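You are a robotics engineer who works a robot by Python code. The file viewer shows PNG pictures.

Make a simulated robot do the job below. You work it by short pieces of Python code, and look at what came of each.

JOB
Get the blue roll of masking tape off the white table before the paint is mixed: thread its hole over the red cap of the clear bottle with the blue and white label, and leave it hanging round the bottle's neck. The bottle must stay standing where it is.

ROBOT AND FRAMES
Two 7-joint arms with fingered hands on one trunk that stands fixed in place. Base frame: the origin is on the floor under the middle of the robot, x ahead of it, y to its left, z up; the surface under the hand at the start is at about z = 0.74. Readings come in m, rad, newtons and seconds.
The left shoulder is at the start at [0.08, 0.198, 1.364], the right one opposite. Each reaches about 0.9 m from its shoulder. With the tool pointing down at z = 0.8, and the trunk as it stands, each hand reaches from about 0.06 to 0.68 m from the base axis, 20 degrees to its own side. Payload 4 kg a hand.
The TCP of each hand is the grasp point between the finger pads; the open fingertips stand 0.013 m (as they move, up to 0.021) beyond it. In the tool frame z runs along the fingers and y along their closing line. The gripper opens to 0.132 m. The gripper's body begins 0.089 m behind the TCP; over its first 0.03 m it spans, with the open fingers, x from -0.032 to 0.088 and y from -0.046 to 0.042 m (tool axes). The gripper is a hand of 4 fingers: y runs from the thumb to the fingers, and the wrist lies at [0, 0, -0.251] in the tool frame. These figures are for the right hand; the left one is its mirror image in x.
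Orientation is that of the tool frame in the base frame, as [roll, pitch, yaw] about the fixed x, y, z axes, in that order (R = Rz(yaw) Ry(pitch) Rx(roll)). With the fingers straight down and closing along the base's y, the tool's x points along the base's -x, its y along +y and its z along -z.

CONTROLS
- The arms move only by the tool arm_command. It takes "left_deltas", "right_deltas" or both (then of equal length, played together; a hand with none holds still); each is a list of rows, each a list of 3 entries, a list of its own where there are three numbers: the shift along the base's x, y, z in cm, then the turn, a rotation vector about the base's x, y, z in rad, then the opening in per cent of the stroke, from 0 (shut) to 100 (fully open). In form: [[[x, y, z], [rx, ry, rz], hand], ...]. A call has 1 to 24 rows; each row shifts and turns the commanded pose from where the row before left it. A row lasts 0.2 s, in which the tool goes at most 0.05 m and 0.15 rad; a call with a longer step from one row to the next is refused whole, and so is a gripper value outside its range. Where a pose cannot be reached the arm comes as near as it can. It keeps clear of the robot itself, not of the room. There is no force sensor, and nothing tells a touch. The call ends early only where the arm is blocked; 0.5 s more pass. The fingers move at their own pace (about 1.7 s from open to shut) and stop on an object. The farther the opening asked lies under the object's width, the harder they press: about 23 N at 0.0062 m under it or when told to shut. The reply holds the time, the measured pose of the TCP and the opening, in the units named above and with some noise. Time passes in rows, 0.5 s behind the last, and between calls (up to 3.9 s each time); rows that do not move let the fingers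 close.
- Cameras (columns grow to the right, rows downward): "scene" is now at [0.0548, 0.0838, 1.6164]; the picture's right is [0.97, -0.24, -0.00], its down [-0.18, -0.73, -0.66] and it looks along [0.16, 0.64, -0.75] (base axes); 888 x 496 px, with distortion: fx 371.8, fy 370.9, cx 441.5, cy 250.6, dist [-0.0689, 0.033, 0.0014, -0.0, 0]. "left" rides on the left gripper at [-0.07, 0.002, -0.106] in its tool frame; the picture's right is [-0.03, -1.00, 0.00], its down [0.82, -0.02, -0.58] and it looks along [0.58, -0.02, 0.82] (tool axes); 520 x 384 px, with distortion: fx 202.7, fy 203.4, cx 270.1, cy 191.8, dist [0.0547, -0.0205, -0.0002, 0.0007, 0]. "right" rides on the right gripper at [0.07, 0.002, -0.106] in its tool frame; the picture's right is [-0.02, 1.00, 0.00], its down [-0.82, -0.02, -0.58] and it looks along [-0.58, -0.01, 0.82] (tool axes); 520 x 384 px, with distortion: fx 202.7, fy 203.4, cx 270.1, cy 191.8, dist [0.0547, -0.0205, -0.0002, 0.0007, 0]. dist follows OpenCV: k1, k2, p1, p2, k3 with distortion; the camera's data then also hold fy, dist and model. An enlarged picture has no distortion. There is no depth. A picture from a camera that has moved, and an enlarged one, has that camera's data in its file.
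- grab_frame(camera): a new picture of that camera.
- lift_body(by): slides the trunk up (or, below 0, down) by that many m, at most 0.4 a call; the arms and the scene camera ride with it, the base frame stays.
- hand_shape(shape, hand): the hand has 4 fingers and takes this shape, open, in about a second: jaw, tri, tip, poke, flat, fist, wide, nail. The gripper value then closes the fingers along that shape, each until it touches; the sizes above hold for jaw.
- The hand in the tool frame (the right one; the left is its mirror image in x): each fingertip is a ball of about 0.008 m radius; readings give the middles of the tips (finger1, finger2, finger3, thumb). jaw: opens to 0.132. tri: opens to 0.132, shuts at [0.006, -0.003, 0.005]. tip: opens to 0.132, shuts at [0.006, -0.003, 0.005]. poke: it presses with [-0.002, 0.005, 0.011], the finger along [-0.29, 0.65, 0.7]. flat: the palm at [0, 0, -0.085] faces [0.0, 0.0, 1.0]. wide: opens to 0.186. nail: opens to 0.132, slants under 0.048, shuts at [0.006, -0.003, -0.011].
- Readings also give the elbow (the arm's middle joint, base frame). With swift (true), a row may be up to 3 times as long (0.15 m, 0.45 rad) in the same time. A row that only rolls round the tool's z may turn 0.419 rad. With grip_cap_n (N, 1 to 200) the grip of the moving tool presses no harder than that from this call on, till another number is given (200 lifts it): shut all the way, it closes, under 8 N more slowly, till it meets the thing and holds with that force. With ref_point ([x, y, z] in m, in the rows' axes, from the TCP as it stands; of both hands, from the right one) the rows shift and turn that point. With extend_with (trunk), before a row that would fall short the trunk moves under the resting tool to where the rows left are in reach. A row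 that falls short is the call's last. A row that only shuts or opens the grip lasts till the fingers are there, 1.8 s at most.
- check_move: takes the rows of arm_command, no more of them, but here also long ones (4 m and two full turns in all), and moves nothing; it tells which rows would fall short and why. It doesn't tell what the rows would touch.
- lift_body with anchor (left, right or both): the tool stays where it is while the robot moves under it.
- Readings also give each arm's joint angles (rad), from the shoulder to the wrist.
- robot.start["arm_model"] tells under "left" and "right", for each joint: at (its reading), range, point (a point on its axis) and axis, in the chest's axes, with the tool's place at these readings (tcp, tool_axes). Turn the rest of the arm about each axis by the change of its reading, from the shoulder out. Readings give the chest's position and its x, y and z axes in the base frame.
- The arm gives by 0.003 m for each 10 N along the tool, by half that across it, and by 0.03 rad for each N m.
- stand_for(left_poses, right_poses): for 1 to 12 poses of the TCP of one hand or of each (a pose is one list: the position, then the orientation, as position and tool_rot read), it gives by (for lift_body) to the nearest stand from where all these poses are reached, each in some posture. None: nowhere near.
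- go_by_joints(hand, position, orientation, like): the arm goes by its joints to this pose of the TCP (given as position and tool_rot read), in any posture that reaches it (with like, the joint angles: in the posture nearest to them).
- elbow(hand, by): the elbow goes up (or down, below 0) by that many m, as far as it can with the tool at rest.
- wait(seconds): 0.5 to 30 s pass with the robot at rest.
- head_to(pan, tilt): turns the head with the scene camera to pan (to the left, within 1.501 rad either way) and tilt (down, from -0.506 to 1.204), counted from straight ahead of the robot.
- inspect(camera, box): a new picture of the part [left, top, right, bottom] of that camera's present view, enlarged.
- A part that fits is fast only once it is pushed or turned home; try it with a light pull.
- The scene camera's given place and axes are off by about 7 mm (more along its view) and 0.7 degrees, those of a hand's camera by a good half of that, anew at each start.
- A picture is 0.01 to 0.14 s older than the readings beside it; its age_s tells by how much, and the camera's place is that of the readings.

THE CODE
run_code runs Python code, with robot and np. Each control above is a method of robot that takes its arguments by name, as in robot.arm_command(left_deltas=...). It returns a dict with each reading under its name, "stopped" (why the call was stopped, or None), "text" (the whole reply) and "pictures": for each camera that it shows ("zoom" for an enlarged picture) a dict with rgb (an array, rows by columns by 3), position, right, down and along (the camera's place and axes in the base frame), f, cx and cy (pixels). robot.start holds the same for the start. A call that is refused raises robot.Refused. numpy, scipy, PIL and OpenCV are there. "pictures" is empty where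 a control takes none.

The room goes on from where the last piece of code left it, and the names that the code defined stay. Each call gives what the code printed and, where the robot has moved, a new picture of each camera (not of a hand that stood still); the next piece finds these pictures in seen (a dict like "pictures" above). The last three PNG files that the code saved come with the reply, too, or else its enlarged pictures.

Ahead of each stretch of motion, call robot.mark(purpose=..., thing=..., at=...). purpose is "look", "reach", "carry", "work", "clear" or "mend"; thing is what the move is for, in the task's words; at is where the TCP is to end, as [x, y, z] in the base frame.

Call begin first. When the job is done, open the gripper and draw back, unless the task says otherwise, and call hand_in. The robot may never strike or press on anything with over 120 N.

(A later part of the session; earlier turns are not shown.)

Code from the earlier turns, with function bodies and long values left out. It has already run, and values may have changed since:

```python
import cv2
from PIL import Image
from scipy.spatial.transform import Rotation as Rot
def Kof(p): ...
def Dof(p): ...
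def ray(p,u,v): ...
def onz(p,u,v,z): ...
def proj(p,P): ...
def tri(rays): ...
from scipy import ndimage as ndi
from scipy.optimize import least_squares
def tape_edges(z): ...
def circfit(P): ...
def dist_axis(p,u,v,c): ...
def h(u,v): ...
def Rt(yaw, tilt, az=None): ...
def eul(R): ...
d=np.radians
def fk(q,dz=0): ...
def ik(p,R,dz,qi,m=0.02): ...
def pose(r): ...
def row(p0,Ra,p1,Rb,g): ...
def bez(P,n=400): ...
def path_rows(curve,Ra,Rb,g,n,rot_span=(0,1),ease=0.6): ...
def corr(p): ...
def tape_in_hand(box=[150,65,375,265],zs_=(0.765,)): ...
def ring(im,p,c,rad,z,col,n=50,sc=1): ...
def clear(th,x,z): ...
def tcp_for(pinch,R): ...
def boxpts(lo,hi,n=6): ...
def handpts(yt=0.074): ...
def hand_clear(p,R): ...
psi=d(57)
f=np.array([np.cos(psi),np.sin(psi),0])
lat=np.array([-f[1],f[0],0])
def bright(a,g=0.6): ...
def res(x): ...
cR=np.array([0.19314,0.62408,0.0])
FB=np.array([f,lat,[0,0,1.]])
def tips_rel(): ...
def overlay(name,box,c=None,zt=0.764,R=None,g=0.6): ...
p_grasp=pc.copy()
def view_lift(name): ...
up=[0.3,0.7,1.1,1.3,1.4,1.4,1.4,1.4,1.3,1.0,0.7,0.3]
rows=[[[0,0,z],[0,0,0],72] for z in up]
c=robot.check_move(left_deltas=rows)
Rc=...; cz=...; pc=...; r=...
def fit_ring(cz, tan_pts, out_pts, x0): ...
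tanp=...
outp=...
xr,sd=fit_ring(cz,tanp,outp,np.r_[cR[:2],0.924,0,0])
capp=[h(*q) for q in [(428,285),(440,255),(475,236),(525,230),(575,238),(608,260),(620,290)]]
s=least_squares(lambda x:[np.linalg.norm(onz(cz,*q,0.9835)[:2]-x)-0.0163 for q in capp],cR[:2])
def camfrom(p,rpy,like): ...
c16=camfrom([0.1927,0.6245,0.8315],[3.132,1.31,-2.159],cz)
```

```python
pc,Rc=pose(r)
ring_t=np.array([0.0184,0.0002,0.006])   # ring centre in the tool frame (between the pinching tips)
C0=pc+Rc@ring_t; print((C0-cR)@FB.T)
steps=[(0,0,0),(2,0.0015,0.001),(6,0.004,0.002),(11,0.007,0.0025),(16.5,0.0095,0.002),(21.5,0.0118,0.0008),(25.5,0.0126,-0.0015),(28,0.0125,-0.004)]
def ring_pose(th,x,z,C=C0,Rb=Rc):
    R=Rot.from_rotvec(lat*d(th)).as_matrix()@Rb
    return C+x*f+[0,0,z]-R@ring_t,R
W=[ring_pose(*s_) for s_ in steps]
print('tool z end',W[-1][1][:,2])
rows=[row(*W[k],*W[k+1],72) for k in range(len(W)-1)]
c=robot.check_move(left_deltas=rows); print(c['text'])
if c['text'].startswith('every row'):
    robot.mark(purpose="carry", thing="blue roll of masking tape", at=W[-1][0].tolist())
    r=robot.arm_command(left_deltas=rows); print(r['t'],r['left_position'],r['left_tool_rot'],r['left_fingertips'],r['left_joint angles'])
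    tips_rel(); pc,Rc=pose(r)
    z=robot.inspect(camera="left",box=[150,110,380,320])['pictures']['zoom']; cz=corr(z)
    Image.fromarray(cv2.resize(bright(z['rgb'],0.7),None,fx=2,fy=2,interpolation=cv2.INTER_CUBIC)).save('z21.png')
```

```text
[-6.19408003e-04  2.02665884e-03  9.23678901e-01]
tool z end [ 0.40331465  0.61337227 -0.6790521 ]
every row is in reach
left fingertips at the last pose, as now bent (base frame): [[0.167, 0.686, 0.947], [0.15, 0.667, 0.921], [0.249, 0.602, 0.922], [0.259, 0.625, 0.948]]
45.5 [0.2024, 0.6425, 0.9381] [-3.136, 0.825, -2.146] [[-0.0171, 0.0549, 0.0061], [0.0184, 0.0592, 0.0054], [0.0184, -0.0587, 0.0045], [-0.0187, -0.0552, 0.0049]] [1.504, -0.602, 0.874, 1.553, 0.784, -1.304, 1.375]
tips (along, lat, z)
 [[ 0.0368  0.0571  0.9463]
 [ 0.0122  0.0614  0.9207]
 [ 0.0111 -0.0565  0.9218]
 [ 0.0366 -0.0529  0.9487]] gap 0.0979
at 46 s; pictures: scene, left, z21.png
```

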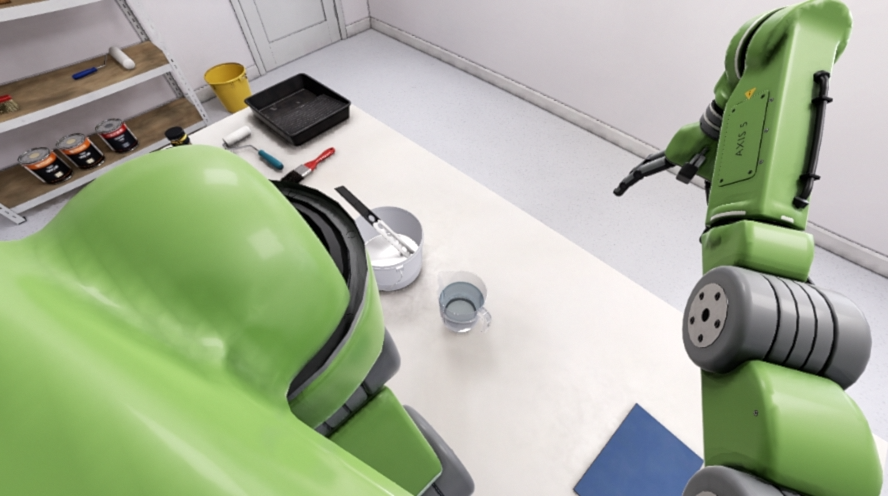

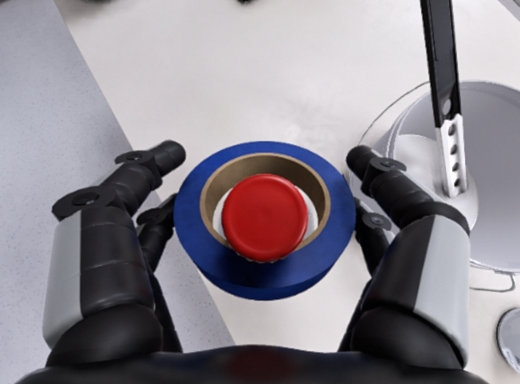

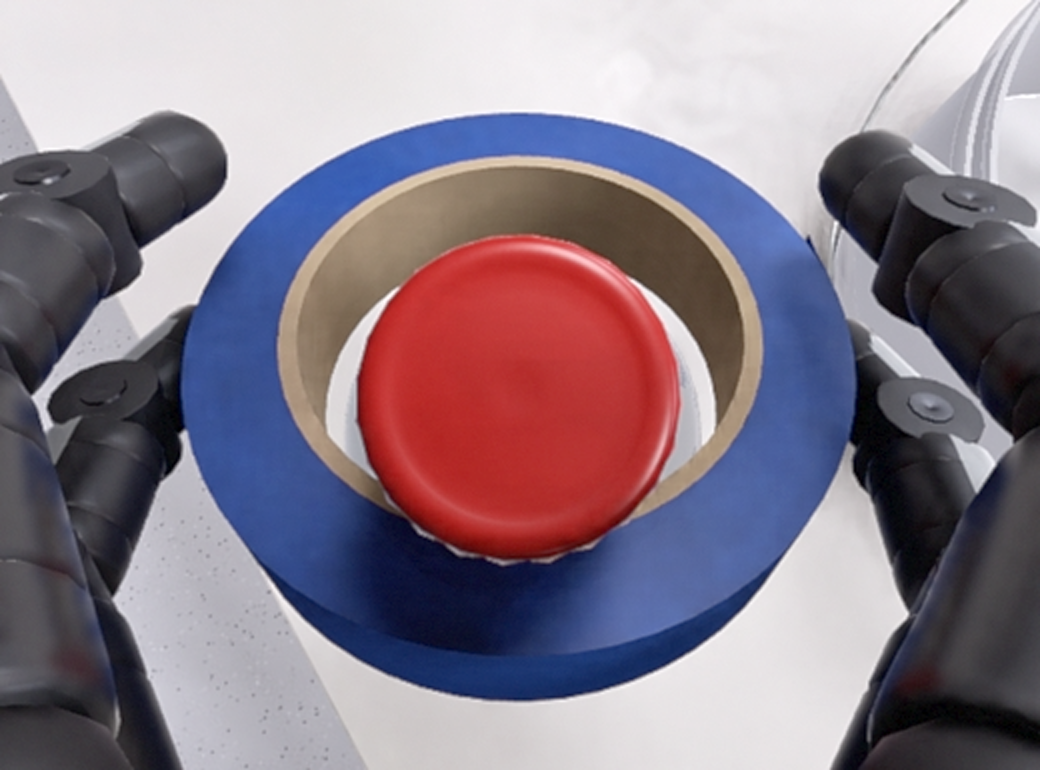

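```python
tanp=[h(*q) for q in [(277,350),(290,280),(340,215),(420,171),(520,156),(620,173),(700,222),(750,290),(763,355),(740,430),(680,495),(290,415),(340,480),(385,510)]]
outp=[h(*q) for q in [(182,375),(200,290),(260,205),(340,150),(430,121),(525,112),(630,124),(720,160),(800,230),(845,310),(857,385),(840,465),(200,460),(530,657)]]
xr,sd=fit_ring(cz,tanp,outp,np.r_[cR[:2]+0.011*f[:2],0.92,0.49,0]); print(np.degrees(xr[3:]),sd,(xr[:3]-cR)@FB.T)
im=z['rgb'].astype(int); red=(im[...,0]>im[...,1]+60)&(im[...,0]>im[...,2]+60)
red=ndi.binary_fill_holes(red); lab,n=ndi.label(red); red=lab==(np.argmax(np.bincount(lab.ravel())[1:])+1)
cs=max(cv2.findContours(red.astype(np.uint8),cv2.RETR_EXTERNAL,cv2.CHAIN_APPROX_NONE)[0],key=len)[:,0,:].astype(float)
for zz in (0.980,0.983,0.985):
    c_,ra,sd=circfit(np.array([onz(cz,u,v,zz) for u,v in cs[::3]])); print(zz,(np.r_[c_,0]-cR)@FB.T,ra,sd)
print('cam',(cz['position']-cR)@FB.T)
for q in [(345,420),(700,420),(352,380),(692,375)]: print(q,np.round((onz(cz,*h(*q),0.895)-cR)@FB.T,4))
```

```text
[27.58401488 -0.43229187] 0.0004407083009551445 [ 1.16518465e-02 -5.52283056e-04  9.23872870e-01]
0.98 [-0.00053118 -0.00068415  0.        ] 0.01719632568381063 0.00011062919421620975
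0.983 [-0.00082223 -0.00070086  0.        ] 0.016566794752208087 0.00010657923023101054
0.985 [-0.00101626 -0.000712    0.        ] 0.01614710746448283 0.00010387925424088023
cam [-0.0084815  -0.00114067  1.06194828]
(345, 420) [-1.00e-04  3.76e-02  8.95e-01]
(700, 420) [ 0.0012 -0.0399  0.895 ]
(352, 380) [0.0086 0.0366 0.895 ]
(692, 375) [ 0.0111 -0.0384  0.895 ]
at 46 s; pictures: none, as the robot has not moved
```

```python
pc,Rc=pose(r); C0=pc+Rc@ring_t
W=[ring_pose(*s_,C=C0,Rb=Rc) for s_ in [(0,0,0),(0.7,-0.0008,-0.003),(1.3,-0.0015,-0.006),(1.5,-0.0018,-0.008)]]
rows=[row(*W[k],*W[k+1],72) for k in range(len(W)-1)]
robot.mark(purpose="carry", thing="blue roll of masking tape", at=W[-1][0].tolist())
r=robot.arm_command(left_deltas=rows); print(r['t'],r['left_position'],r['left_tool_rot'],r['left_fingertips'])
tips_rel(); pc,Rc=pose(r)
z=robot.inspect(camera="left",box=[150,110,380,320])['pictures']['zoom']; cz=corr(z)
Image.fromarray(cv2.resize(bright(z['rgb'],0.7),None,fx=2,fy=2,interpolation=cv2.INTER_CUBIC)).save('z22.png')
def capfit(z,cz):
    im=z['rgb'].astype(int); red=(im[...,0]>im[...,1]+60)&(im[...,0]>im[...,2]+60)
    red=ndi.binary_fill_holes(red); lab,n=ndi.label(red); red=lab==(np.argmax(np.bincount(lab.ravel())[1:])+1)
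    cs=max(cv2.findContours(red.astype(np.uint8),cv2.RETR_EXTERNAL,cv2.CHAIN_APPROX_NONE)[0],key=len)[:,0,:].astype(float)
    c_,ra,sd=circfit(np.array([onz(cz,u,v,0.983) for u,v in cs[::3]])); print('cap',(np.r_[c_,0]-cR)@FB.T,ra,sd)
capfit(z,cz)
```

```text
46.4 [0.204, 0.6405, 0.9299] [-3.132, 0.798, -2.145] [[-0.0171, 0.0549, 0.0061], [0.0184, 0.0592, 0.0054], [0.0184, -0.0587, 0.0045], [-0.0187, -0.0552, 0.0049]]
tips (along, lat, z)
 [[ 0.0363  0.0547  0.9375]
 [ 0.011   0.059   0.9126]
 [ 0.0098 -0.0589  0.914 ]
 [ 0.036  -0.0554  0.9402]] gap 0.0979
cap [-0.00010676 -0.00036691  0.        ] 0.01645757444579146 0.00010681204301162437
at 46 s; pictures: scene, left, z22.png
```

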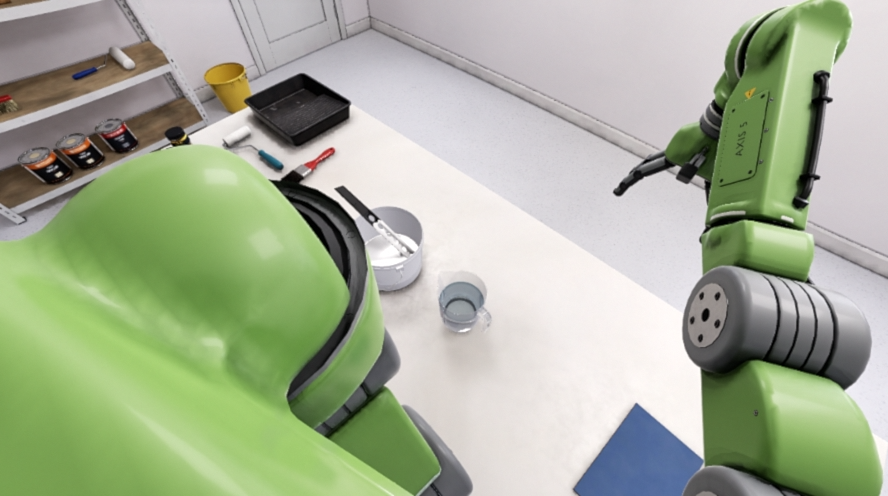

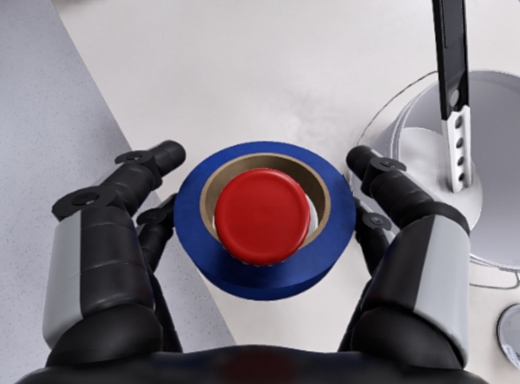

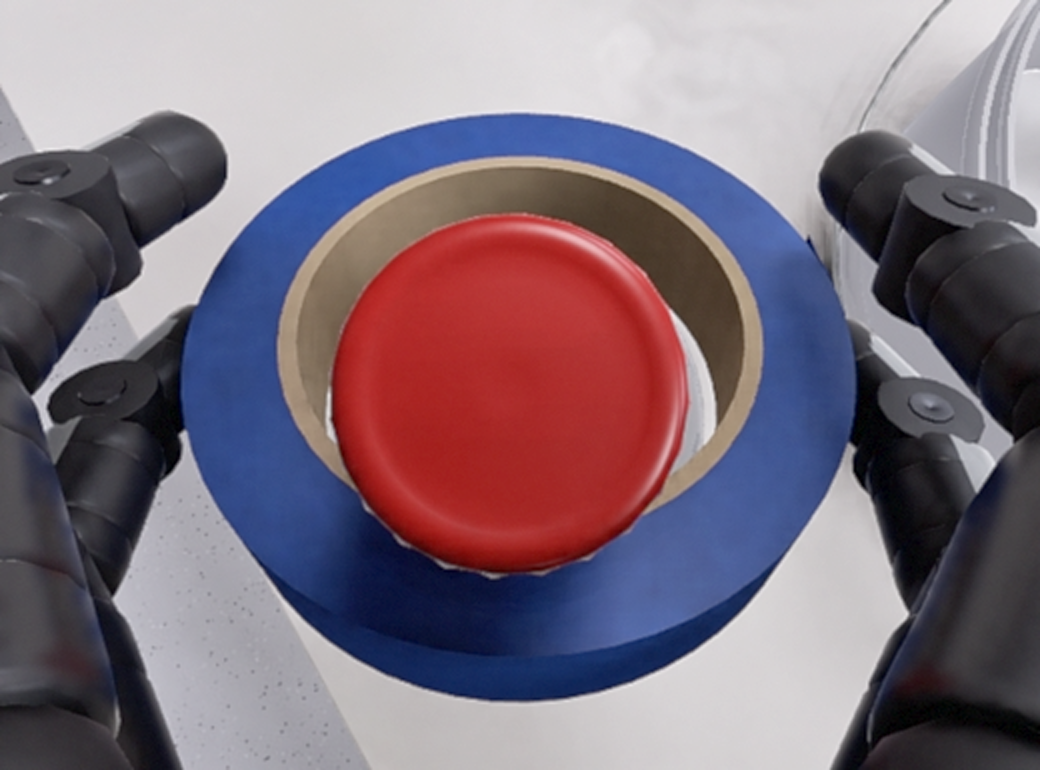

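```python
zprev=z
def ringsig(z):
    im=z['rgb'].astype(int); blue=(im[...,2]>im[...,0]+25)&(im[...,2]>im[...,1]+15)
    blue=ndi.binary_opening(blue); lab,n=ndi.label(blue); m=lab==(np.argmax(np.bincount(lab.ravel())[1:])+1)
    col=m[:,240:280]; top=np.argmax(col,0).mean(); bot=(m.shape[0]-np.argmax(col[::-1],0)).mean()
    rw=m[175:200]; return top,bot,np.argmax(rw,1).mean(),(m.shape[1]-np.argmax(rw[:,::-1],1)).mean()
print(ringsig(zprev))
dv=-0.0005*f+0.0004*lat+np.array([0,0,-0.004])
r=robot.arm_command(left_deltas=[[(dv*50).tolist(),[0,0,0],72]]*2); print(r['t'],r['left_position'],r['left_tool_rot'],r['left_fingertips'])
tips_rel(); pc,Rc=pose(r)
z=robot.inspect(camera="left",box=[150,110,380,320])['pictures']['zoom']; cz=corr(z)
print(ringsig(z)); capfit(z,cz)
Image.fromarray(cv2.resize(bright(z['rgb'],0.7),None,fx=2,fy=2,interpolation=cv2.INTER_CUBIC)).save('z23.png')
```

```text
(np.float64(56.5), np.float64(349.775), np.float64(90.24), np.float64(427.96))
47.4 [0.2029, 0.6397, 0.9251] [-3.131, 0.794, -2.142] [[-0.0171, 0.0549, 0.0061], [0.0184, 0.0592, 0.0054], [0.0184, -0.0587, 0.0045], [-0.0187, -0.0552, 0.0049]]
tips (along, lat, z)
 [[ 0.0349  0.0552  0.9326]
 [ 0.0095  0.0594  0.9078]
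 [ 0.0086 -0.0585  0.9093]
 [ 0.0349 -0.0548  0.9354]] gap 0.0979
(np.float64(54.05), np.float64(349.75), np.float64(90.32), np.float64(427.92))
cap [0.00045767 0.00017651 0.        ] 0.01641421191250948 9.914673291090832e-05
at 47 s; pictures: scene, left, z23.png
```

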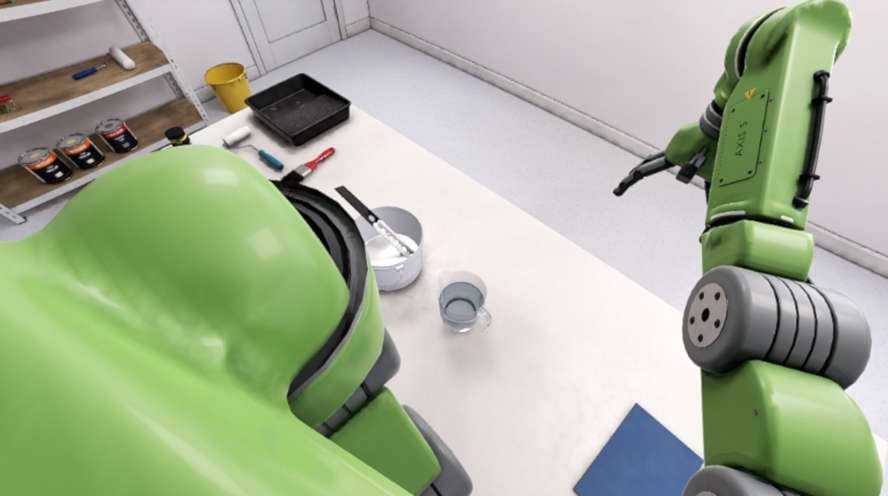

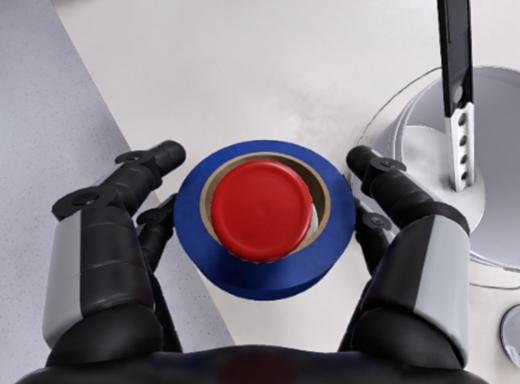

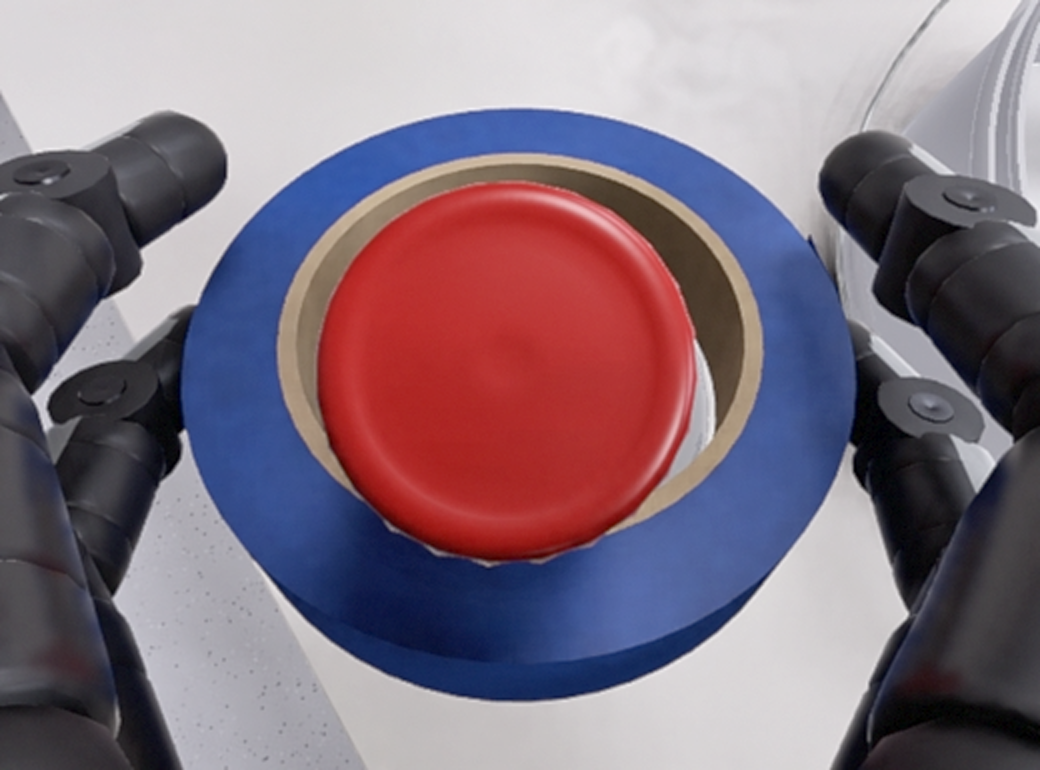

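```python
robot.mark(purpose="clear", thing="blue roll of masking tape", at=pc.tolist())
r=robot.arm_command(left_deltas=[[[0,0,0],[0,0,0],100]]); print(r['t'],r['left_position'],r['left_tool_rot'],r['left_fingertips'])
pc,Rc=pose(r)
z=robot.inspect(camera="left",box=[150,110,380,320])['pictures']['zoom']; cz=corr(z)
print(ringsig(z)); capfit(z,cz)
Image.fromarray(cv2.resize(bright(z['rgb'],0.7),None,fx=2,fy=2,interpolation=cv2.INTER_CUBIC)).save('z24.png')
```

```text
48.9 [0.2029, 0.6396, 0.9247] [-3.133, 0.794, -2.145] [[-0.0183, 0.0737, 0.0051], [0.0177, 0.063, 0.01], [0.018, -0.062, 0.0092], [-0.0184, -0.0743, 0.0052]]
(np.float64(48.675), np.float64(334.375), np.float64(95.04), np.float64(421.4))
cap [ 0.00718426 -0.00030641  0.        ] 0.016506411427105558 0.0001617989855702663
at 49 s; pictures: scene, left, z24.png
```

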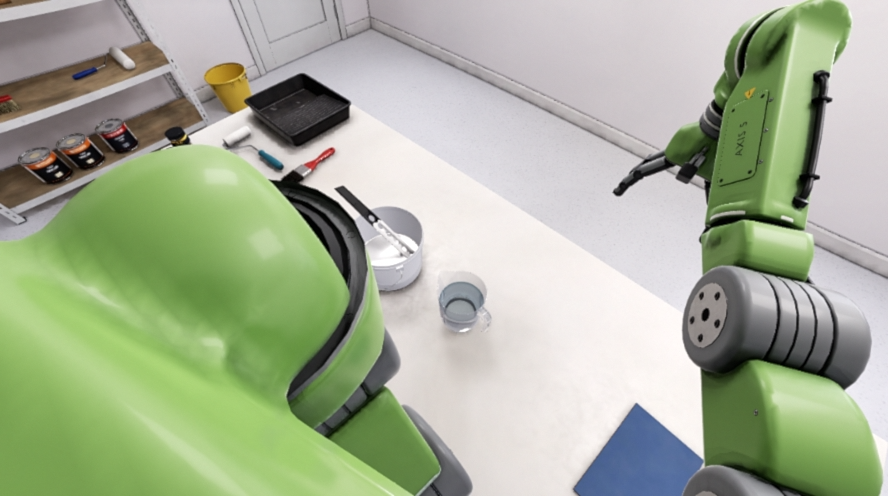

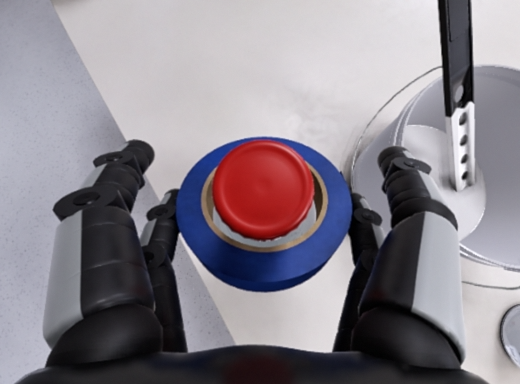

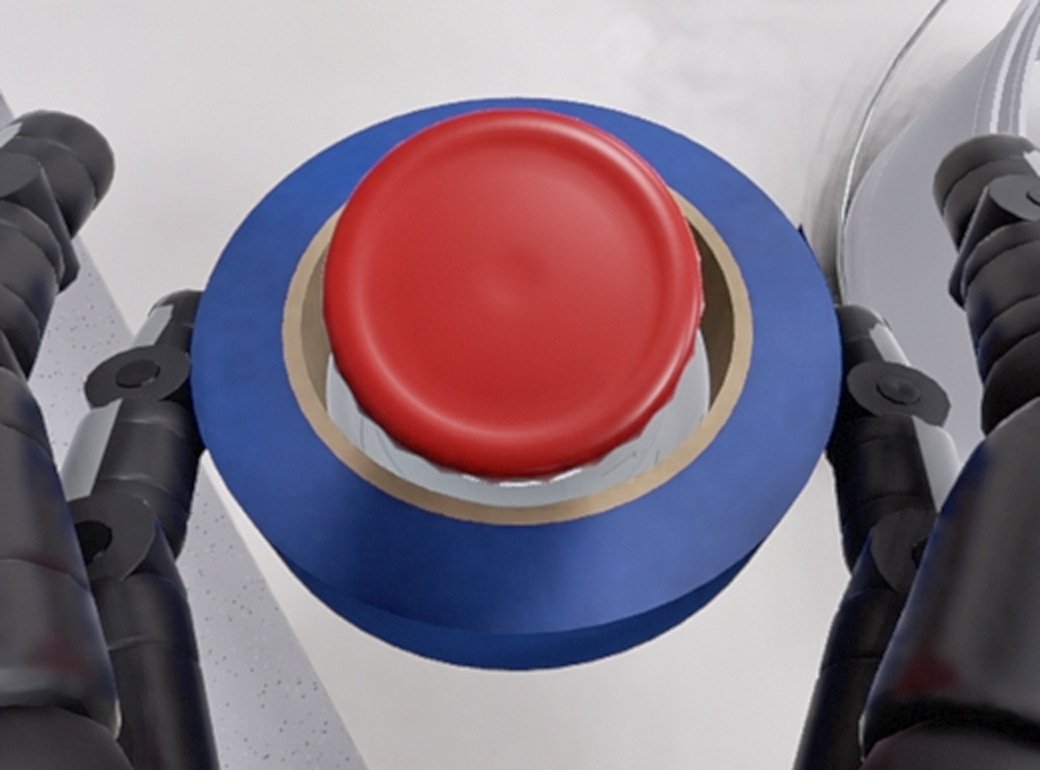

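```python
g=robot.grab_frame(camera="left"); print(g['text'])
z=robot.inspect(camera="left",box=[120,110,410,320])['pictures']['zoom']; cz=corr(z)
capfit(z,cz)
Image.fromarray(cv2.resize(bright(z['rgb'],0.7),None,fx=2,fy=2,interpolation=cv2.INTER_CUBIC)).save('z25.png')
```

```text
taken
cap [-3.17077036e-04  8.51472234e-05  0.00000000e+00] 0.016496343882531548 0.00010935919127894535
at 49 s; pictures: z25.png
```

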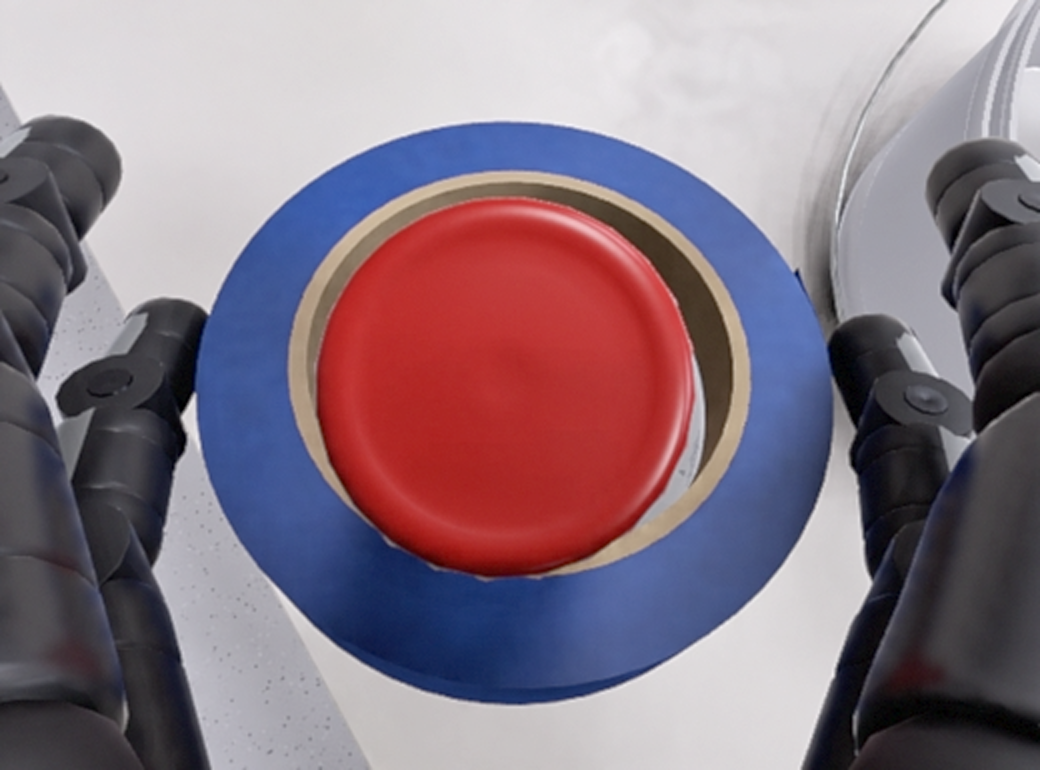

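```python
def auto_ring(z,cz,x0,excl=6):
    im=z['rgb'].astype(int)
    blue=(im[...,2]>im[...,0]+18)&(im[...,2]>im[...,1]+10); blue=ndi.binary_opening(blue)
    lab,n=ndi.label(blue); m=lab==(np.argmax(np.bincount(lab.ravel())[1:])+1)
    red=(im[...,0]>im[...,1]+45)&(im[...,0]>im[...,2]+45); red=ndi.binary_dilation(red,iterations=excl)
    tanm=(im[...,0]>im[...,2]+12)&~red; tanm=ndi.binary_dilation(ndi.binary_opening(tanm),iterations=3)
    edge=m&~ndi.binary_erosion(m)
    vv,uu=np.nonzero(edge&tanm&~red); tp=list(zip(uu[::3].astype(float),vv[::3].astype(float)))
    full=ndi.binary_fill_holes(m|red|tanm); oe=edge&~ndi.binary_erosion(full,iterations=3)
    vv,uu=np.nonzero(oe); op=np.c_[uu,vv][::4].astype(float)
    rt=np.array([ray(cz,*q)[1] for q in tp]); ro=np.array([ray(cz,*q)[1] for q in op]); o=cz['position']
    def rad(D,x,hh):
        n=Rot.from_rotvec(lat*x[3]+f*x[4]).as_matrix()[:,2]; c=x[:3]+hh*n
        P=o+D*(((c-o)@n)/(D@n))[:,None]; return np.linalg.norm(P-c,axis=1)
    def res(x): return np.r_[rad(rt,x,0.0121)-0.0411,np.min([rad(ro,x,hh) for hh in np.linspace(-0.0121,0.0121,9)],axis=0)-0.0557]
    s=least_squares(res,x0,loss='soft_l1',f_scale=0.0003)
    print('ring centre',np.round((s.x[:3]-cR)@FB.T,4),'tilts',np.round(np.degrees(s.x[3:]),1),'res',round(np.median(np.abs(s.fun)),5),len(tp),len(op))
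    return s.x
x0=np.r_[cR[:2]+0.005*f[:2],0.905,0.3,0]
auto_ring(zprev,corr(zprev),x0)
x1=auto_ring(z,cz,x0)
z=robot.inspect(camera="left",box=[120,110,410,320])['pictures']['zoom']; cz=corr(z)
x1=auto_ring(z,cz,x0); capfit(z,cz)
Image.fromarray(cv2.resize(bright(z['rgb'],0.7),None,fx=2,fy=2,interpolation=cv2.INTER_CUBIC)).save('z26.png')
```

```text
ring centre [ 0.0107 -0.0012  0.9152] tilts [29.7 -0.5] res 0.00011 151 221
ring centre [ 6.800e-03 -8.000e-04  9.053e-01] tilts [23.   2.9] res 0.00013 157 214
ring centre [ 6.800e-03 -8.000e-04  9.053e-01] tilts [23.   2.8] res 0.00013 157 214
cap [-3.22262720e-04  8.81672871e-05  0.00000000e+00] 0.016500436108666618 0.00010353220713674933
at 49 s; pictures: z26.png
```

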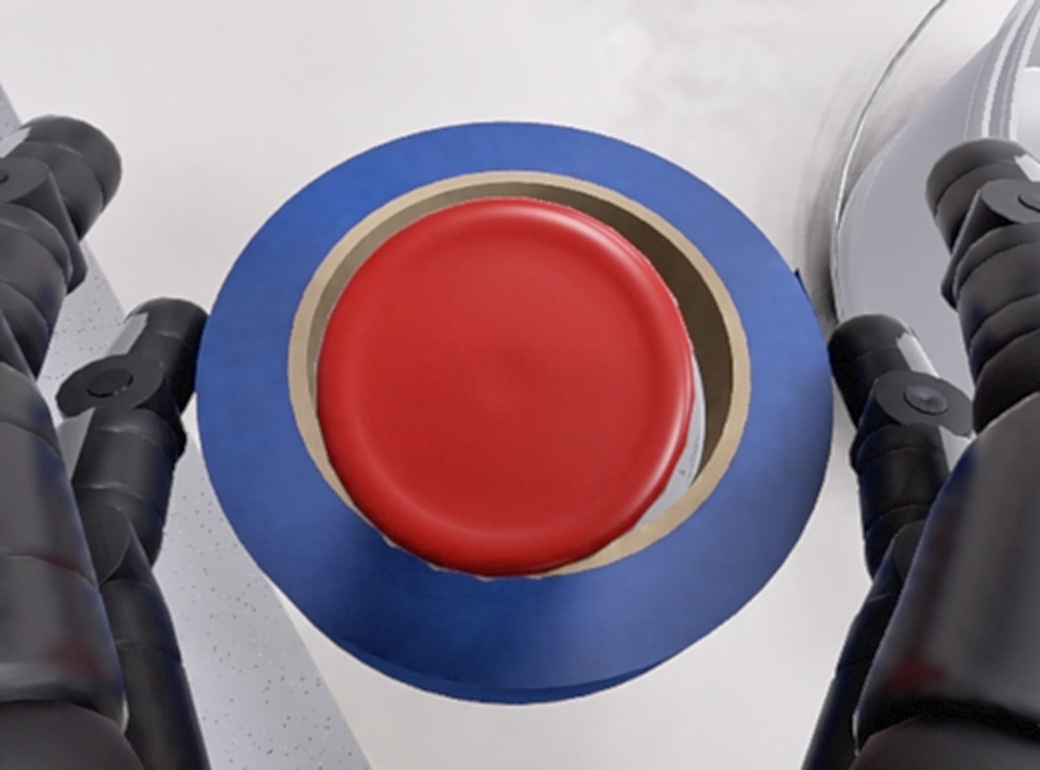

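```python
r=robot.wait(seconds=2); print(r['t'],r['left_position'],r['left_fingertips'],r['left_finger_gap'])
z=robot.inspect(camera="left",box=[120,110,410,320])['pictures']['zoom']; cz=corr(z)
try:
    x1=auto_ring(z,cz,x1); capfit(z,cz)
except Exception as ex: print(ex)
Image.fromarray(cv2.resize(bright(z['rgb'],0.7),None,fx=2,fy=2,interpolation=cv2.INTER_CUBIC)).save('z27.png')
```

```text
51.2 [0.2032, 0.64, 0.9251] [[-0.0183, 0.0737, 0.0051], [0.0181, 0.0736, 0.0042], [0.0175, -0.0739, 0.0045], [-0.0184, -0.0743, 0.0052]] 0.1315
ring centre [ 6.700e-03 -8.000e-04  9.052e-01] tilts [22.9  3. ] res 9e-05 161 214
cap [-0.00036249  0.00012437  0.        ] 0.016476461259769395 0.00010492132294483989
at 51 s; pictures: scene, z27.png
```

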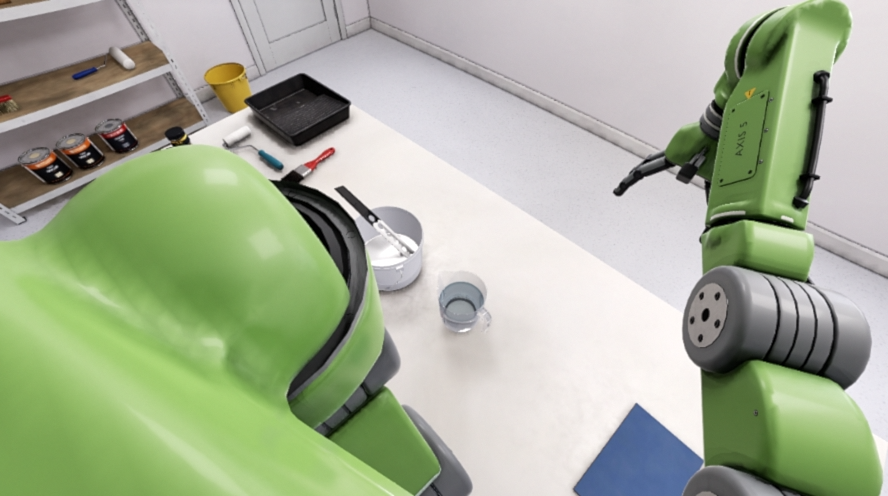

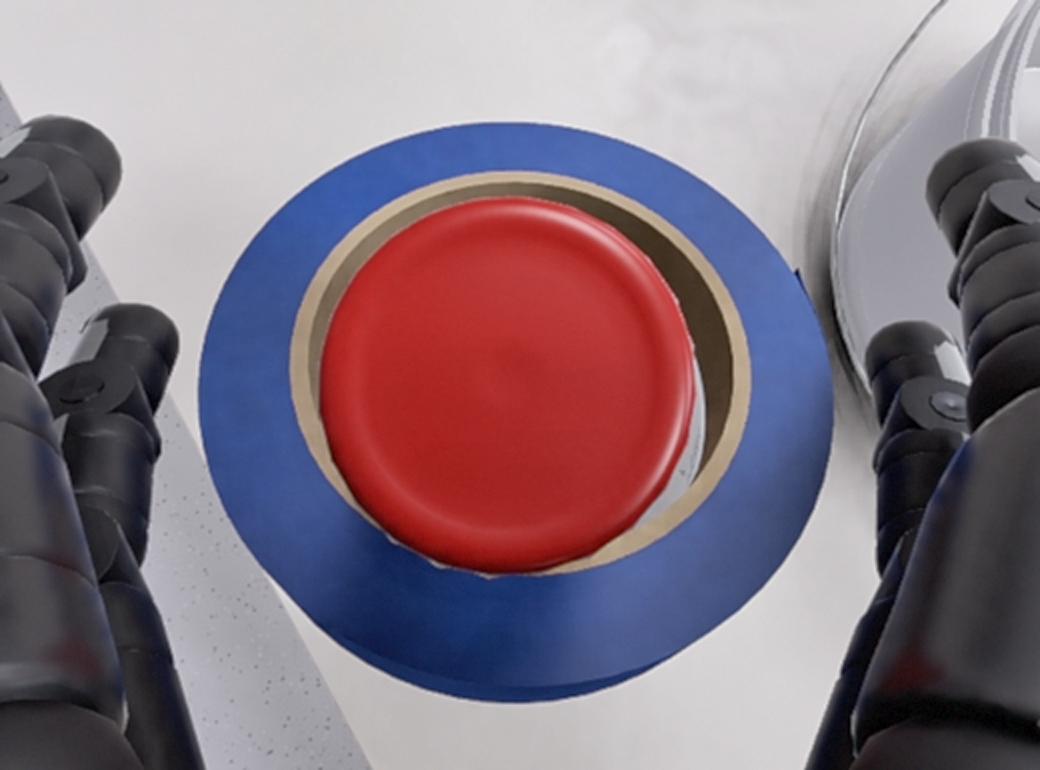

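```python
pc,Rc=pose(r)
dv=-0.105*f+np.array([0,0,0.115])
uu=np.linspace(0,1,9); ee=0.25*uu+0.75*(0.5-0.5*np.cos(np.pi*uu))
P=pc+ee[:,None]*dv
print([hand_clear(p,Rc)[0] for p in P])
rows=[row(P[k],Rc,P[k+1],Rc,100) for k in range(8)]
c=robot.check_move(left_deltas=rows); print(c['text'])
if c['text'].startswith('every row'):
    robot.mark(purpose="clear", thing="blue roll of masking tape", at=P[-1].tolist())
    r=robot.arm_command(left_deltas=rows); print(r['t'],r['left_position'],r['left_finger_gap'])
    z=robot.inspect(camera="left",box=[195,60,335,200])['pictures']['zoom']; cz=corr(z)
    Image.fromarray(cv2.resize(bright(z['rgb'],0.8),None,fx=2,fy=2,interpolation=cv2.INTER_CUBIC)).save('z28.png')
```

```text
[np.float64(0.019), np.float64(0.025), np.float64(0.035), np.float64(0.045), np.float64(0.052), np.float64(0.063), np.float64(0.079), np.float64(0.092), np.float64(0.1)]
every row is in reach
left fingertips at the last pose, as now bent (base frame): [[0.093, 0.606, 1.05], [0.079, 0.585, 1.024], [0.203, 0.504, 1.025], [0.217, 0.525, 1.05]]
53.2 [0.1465, 0.5521, 1.0413] 0.1315
at 53 s; pictures: scene, left, z28.png
```

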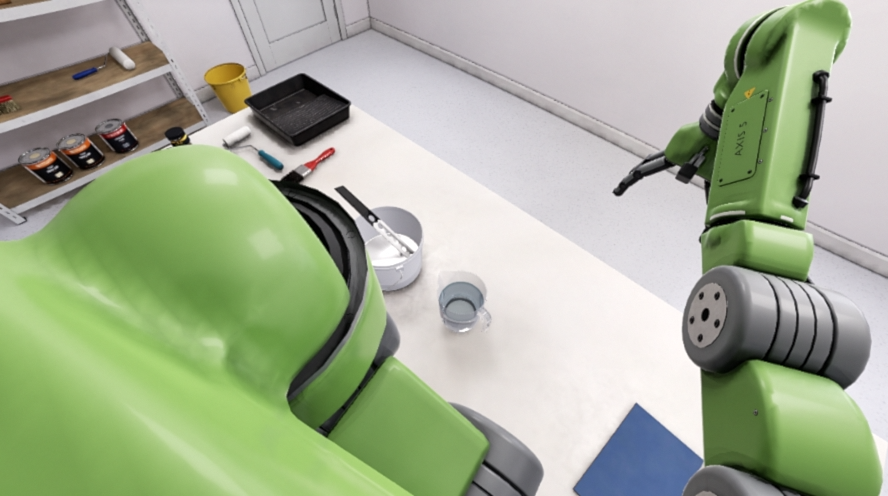

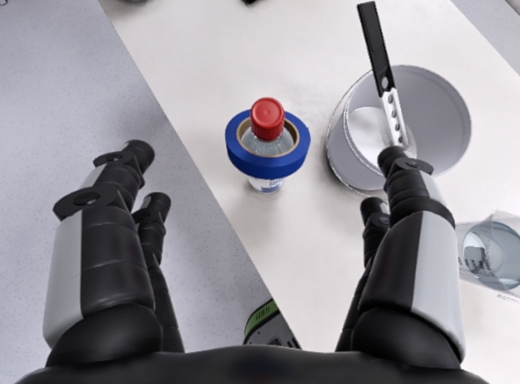

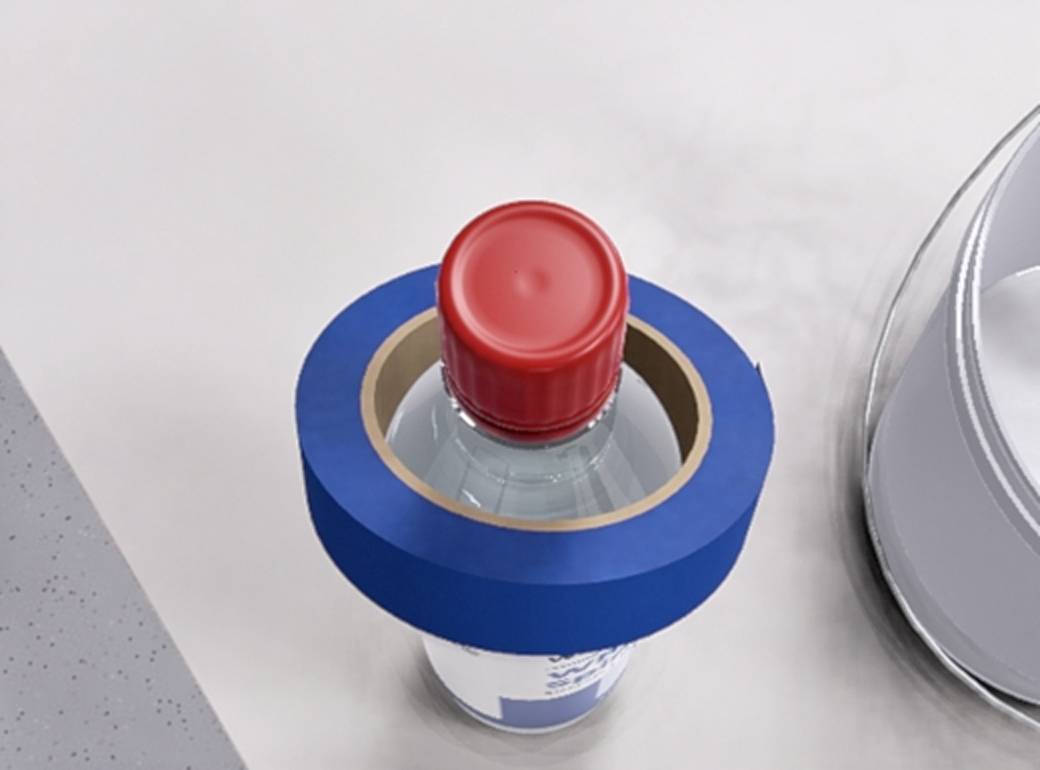

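```python
za=robot.inspect(camera="left",box=[195,60,335,200])['pictures']['zoom']
xa=auto_ring(za,corr(za),x1)
r=robot.wait(seconds=10)
zb_=robot.inspect(camera="left",box=[195,60,335,200])['pictures']['zoom']
xb=auto_ring(zb_,corr(zb_),x1)
def cen(z):
    im=z['rgb'].astype(int)
    blue=(im[...,2]>im[...,0]+40)&(im[...,2]>im[...,1]+25); blue[330:]=False
    red=(im[...,0]>im[...,1]+60)&(im[...,0]>im[...,2]+60)
    return np.round(np.array(ndi.center_of_mass(blue))-np.array(ndi.center_of_mass(red)),2)
print(cen(za),cen(zb_))
print('cap top',(onz(corr(zb_),*h(533,280),0.9845)))
Image.fromarray(np.hstack([za['rgb'],zb_['rgb']])).save('cmp.png')
```

```text
ring centre [ 0.0061 -0.0025  0.9061] tilts [23.  3.] res 0.00013 107 137
ring centre [ 0.0059 -0.0026  0.9062] tilts [23.   3.1] res 0.00014 107 139
[95.88 -4.49] [95.12 -4.08]
cap top [0.19432204 0.62305071 0.9845    ]
at 63 s; pictures: scene, cmp.png
```

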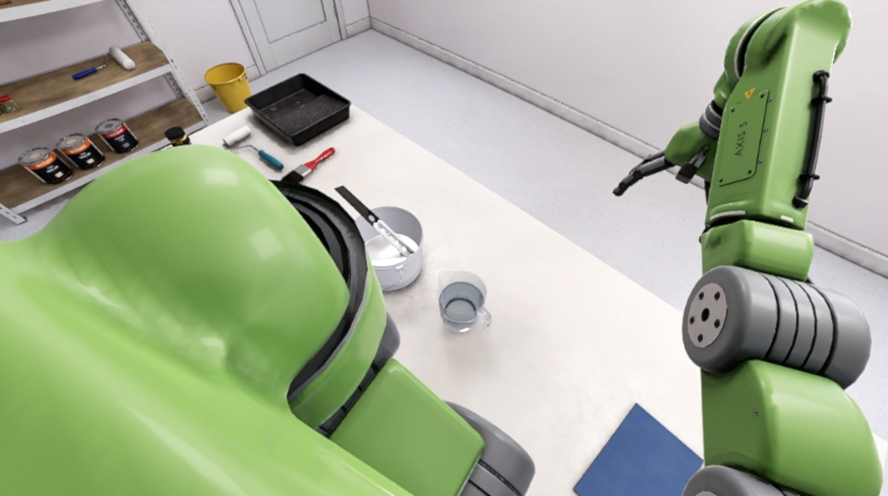

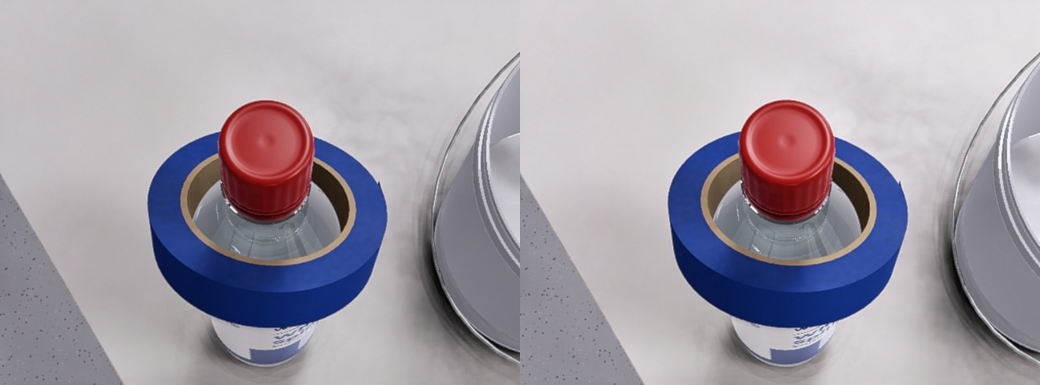

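Request:
hand_in()

```text
Handed in.
```

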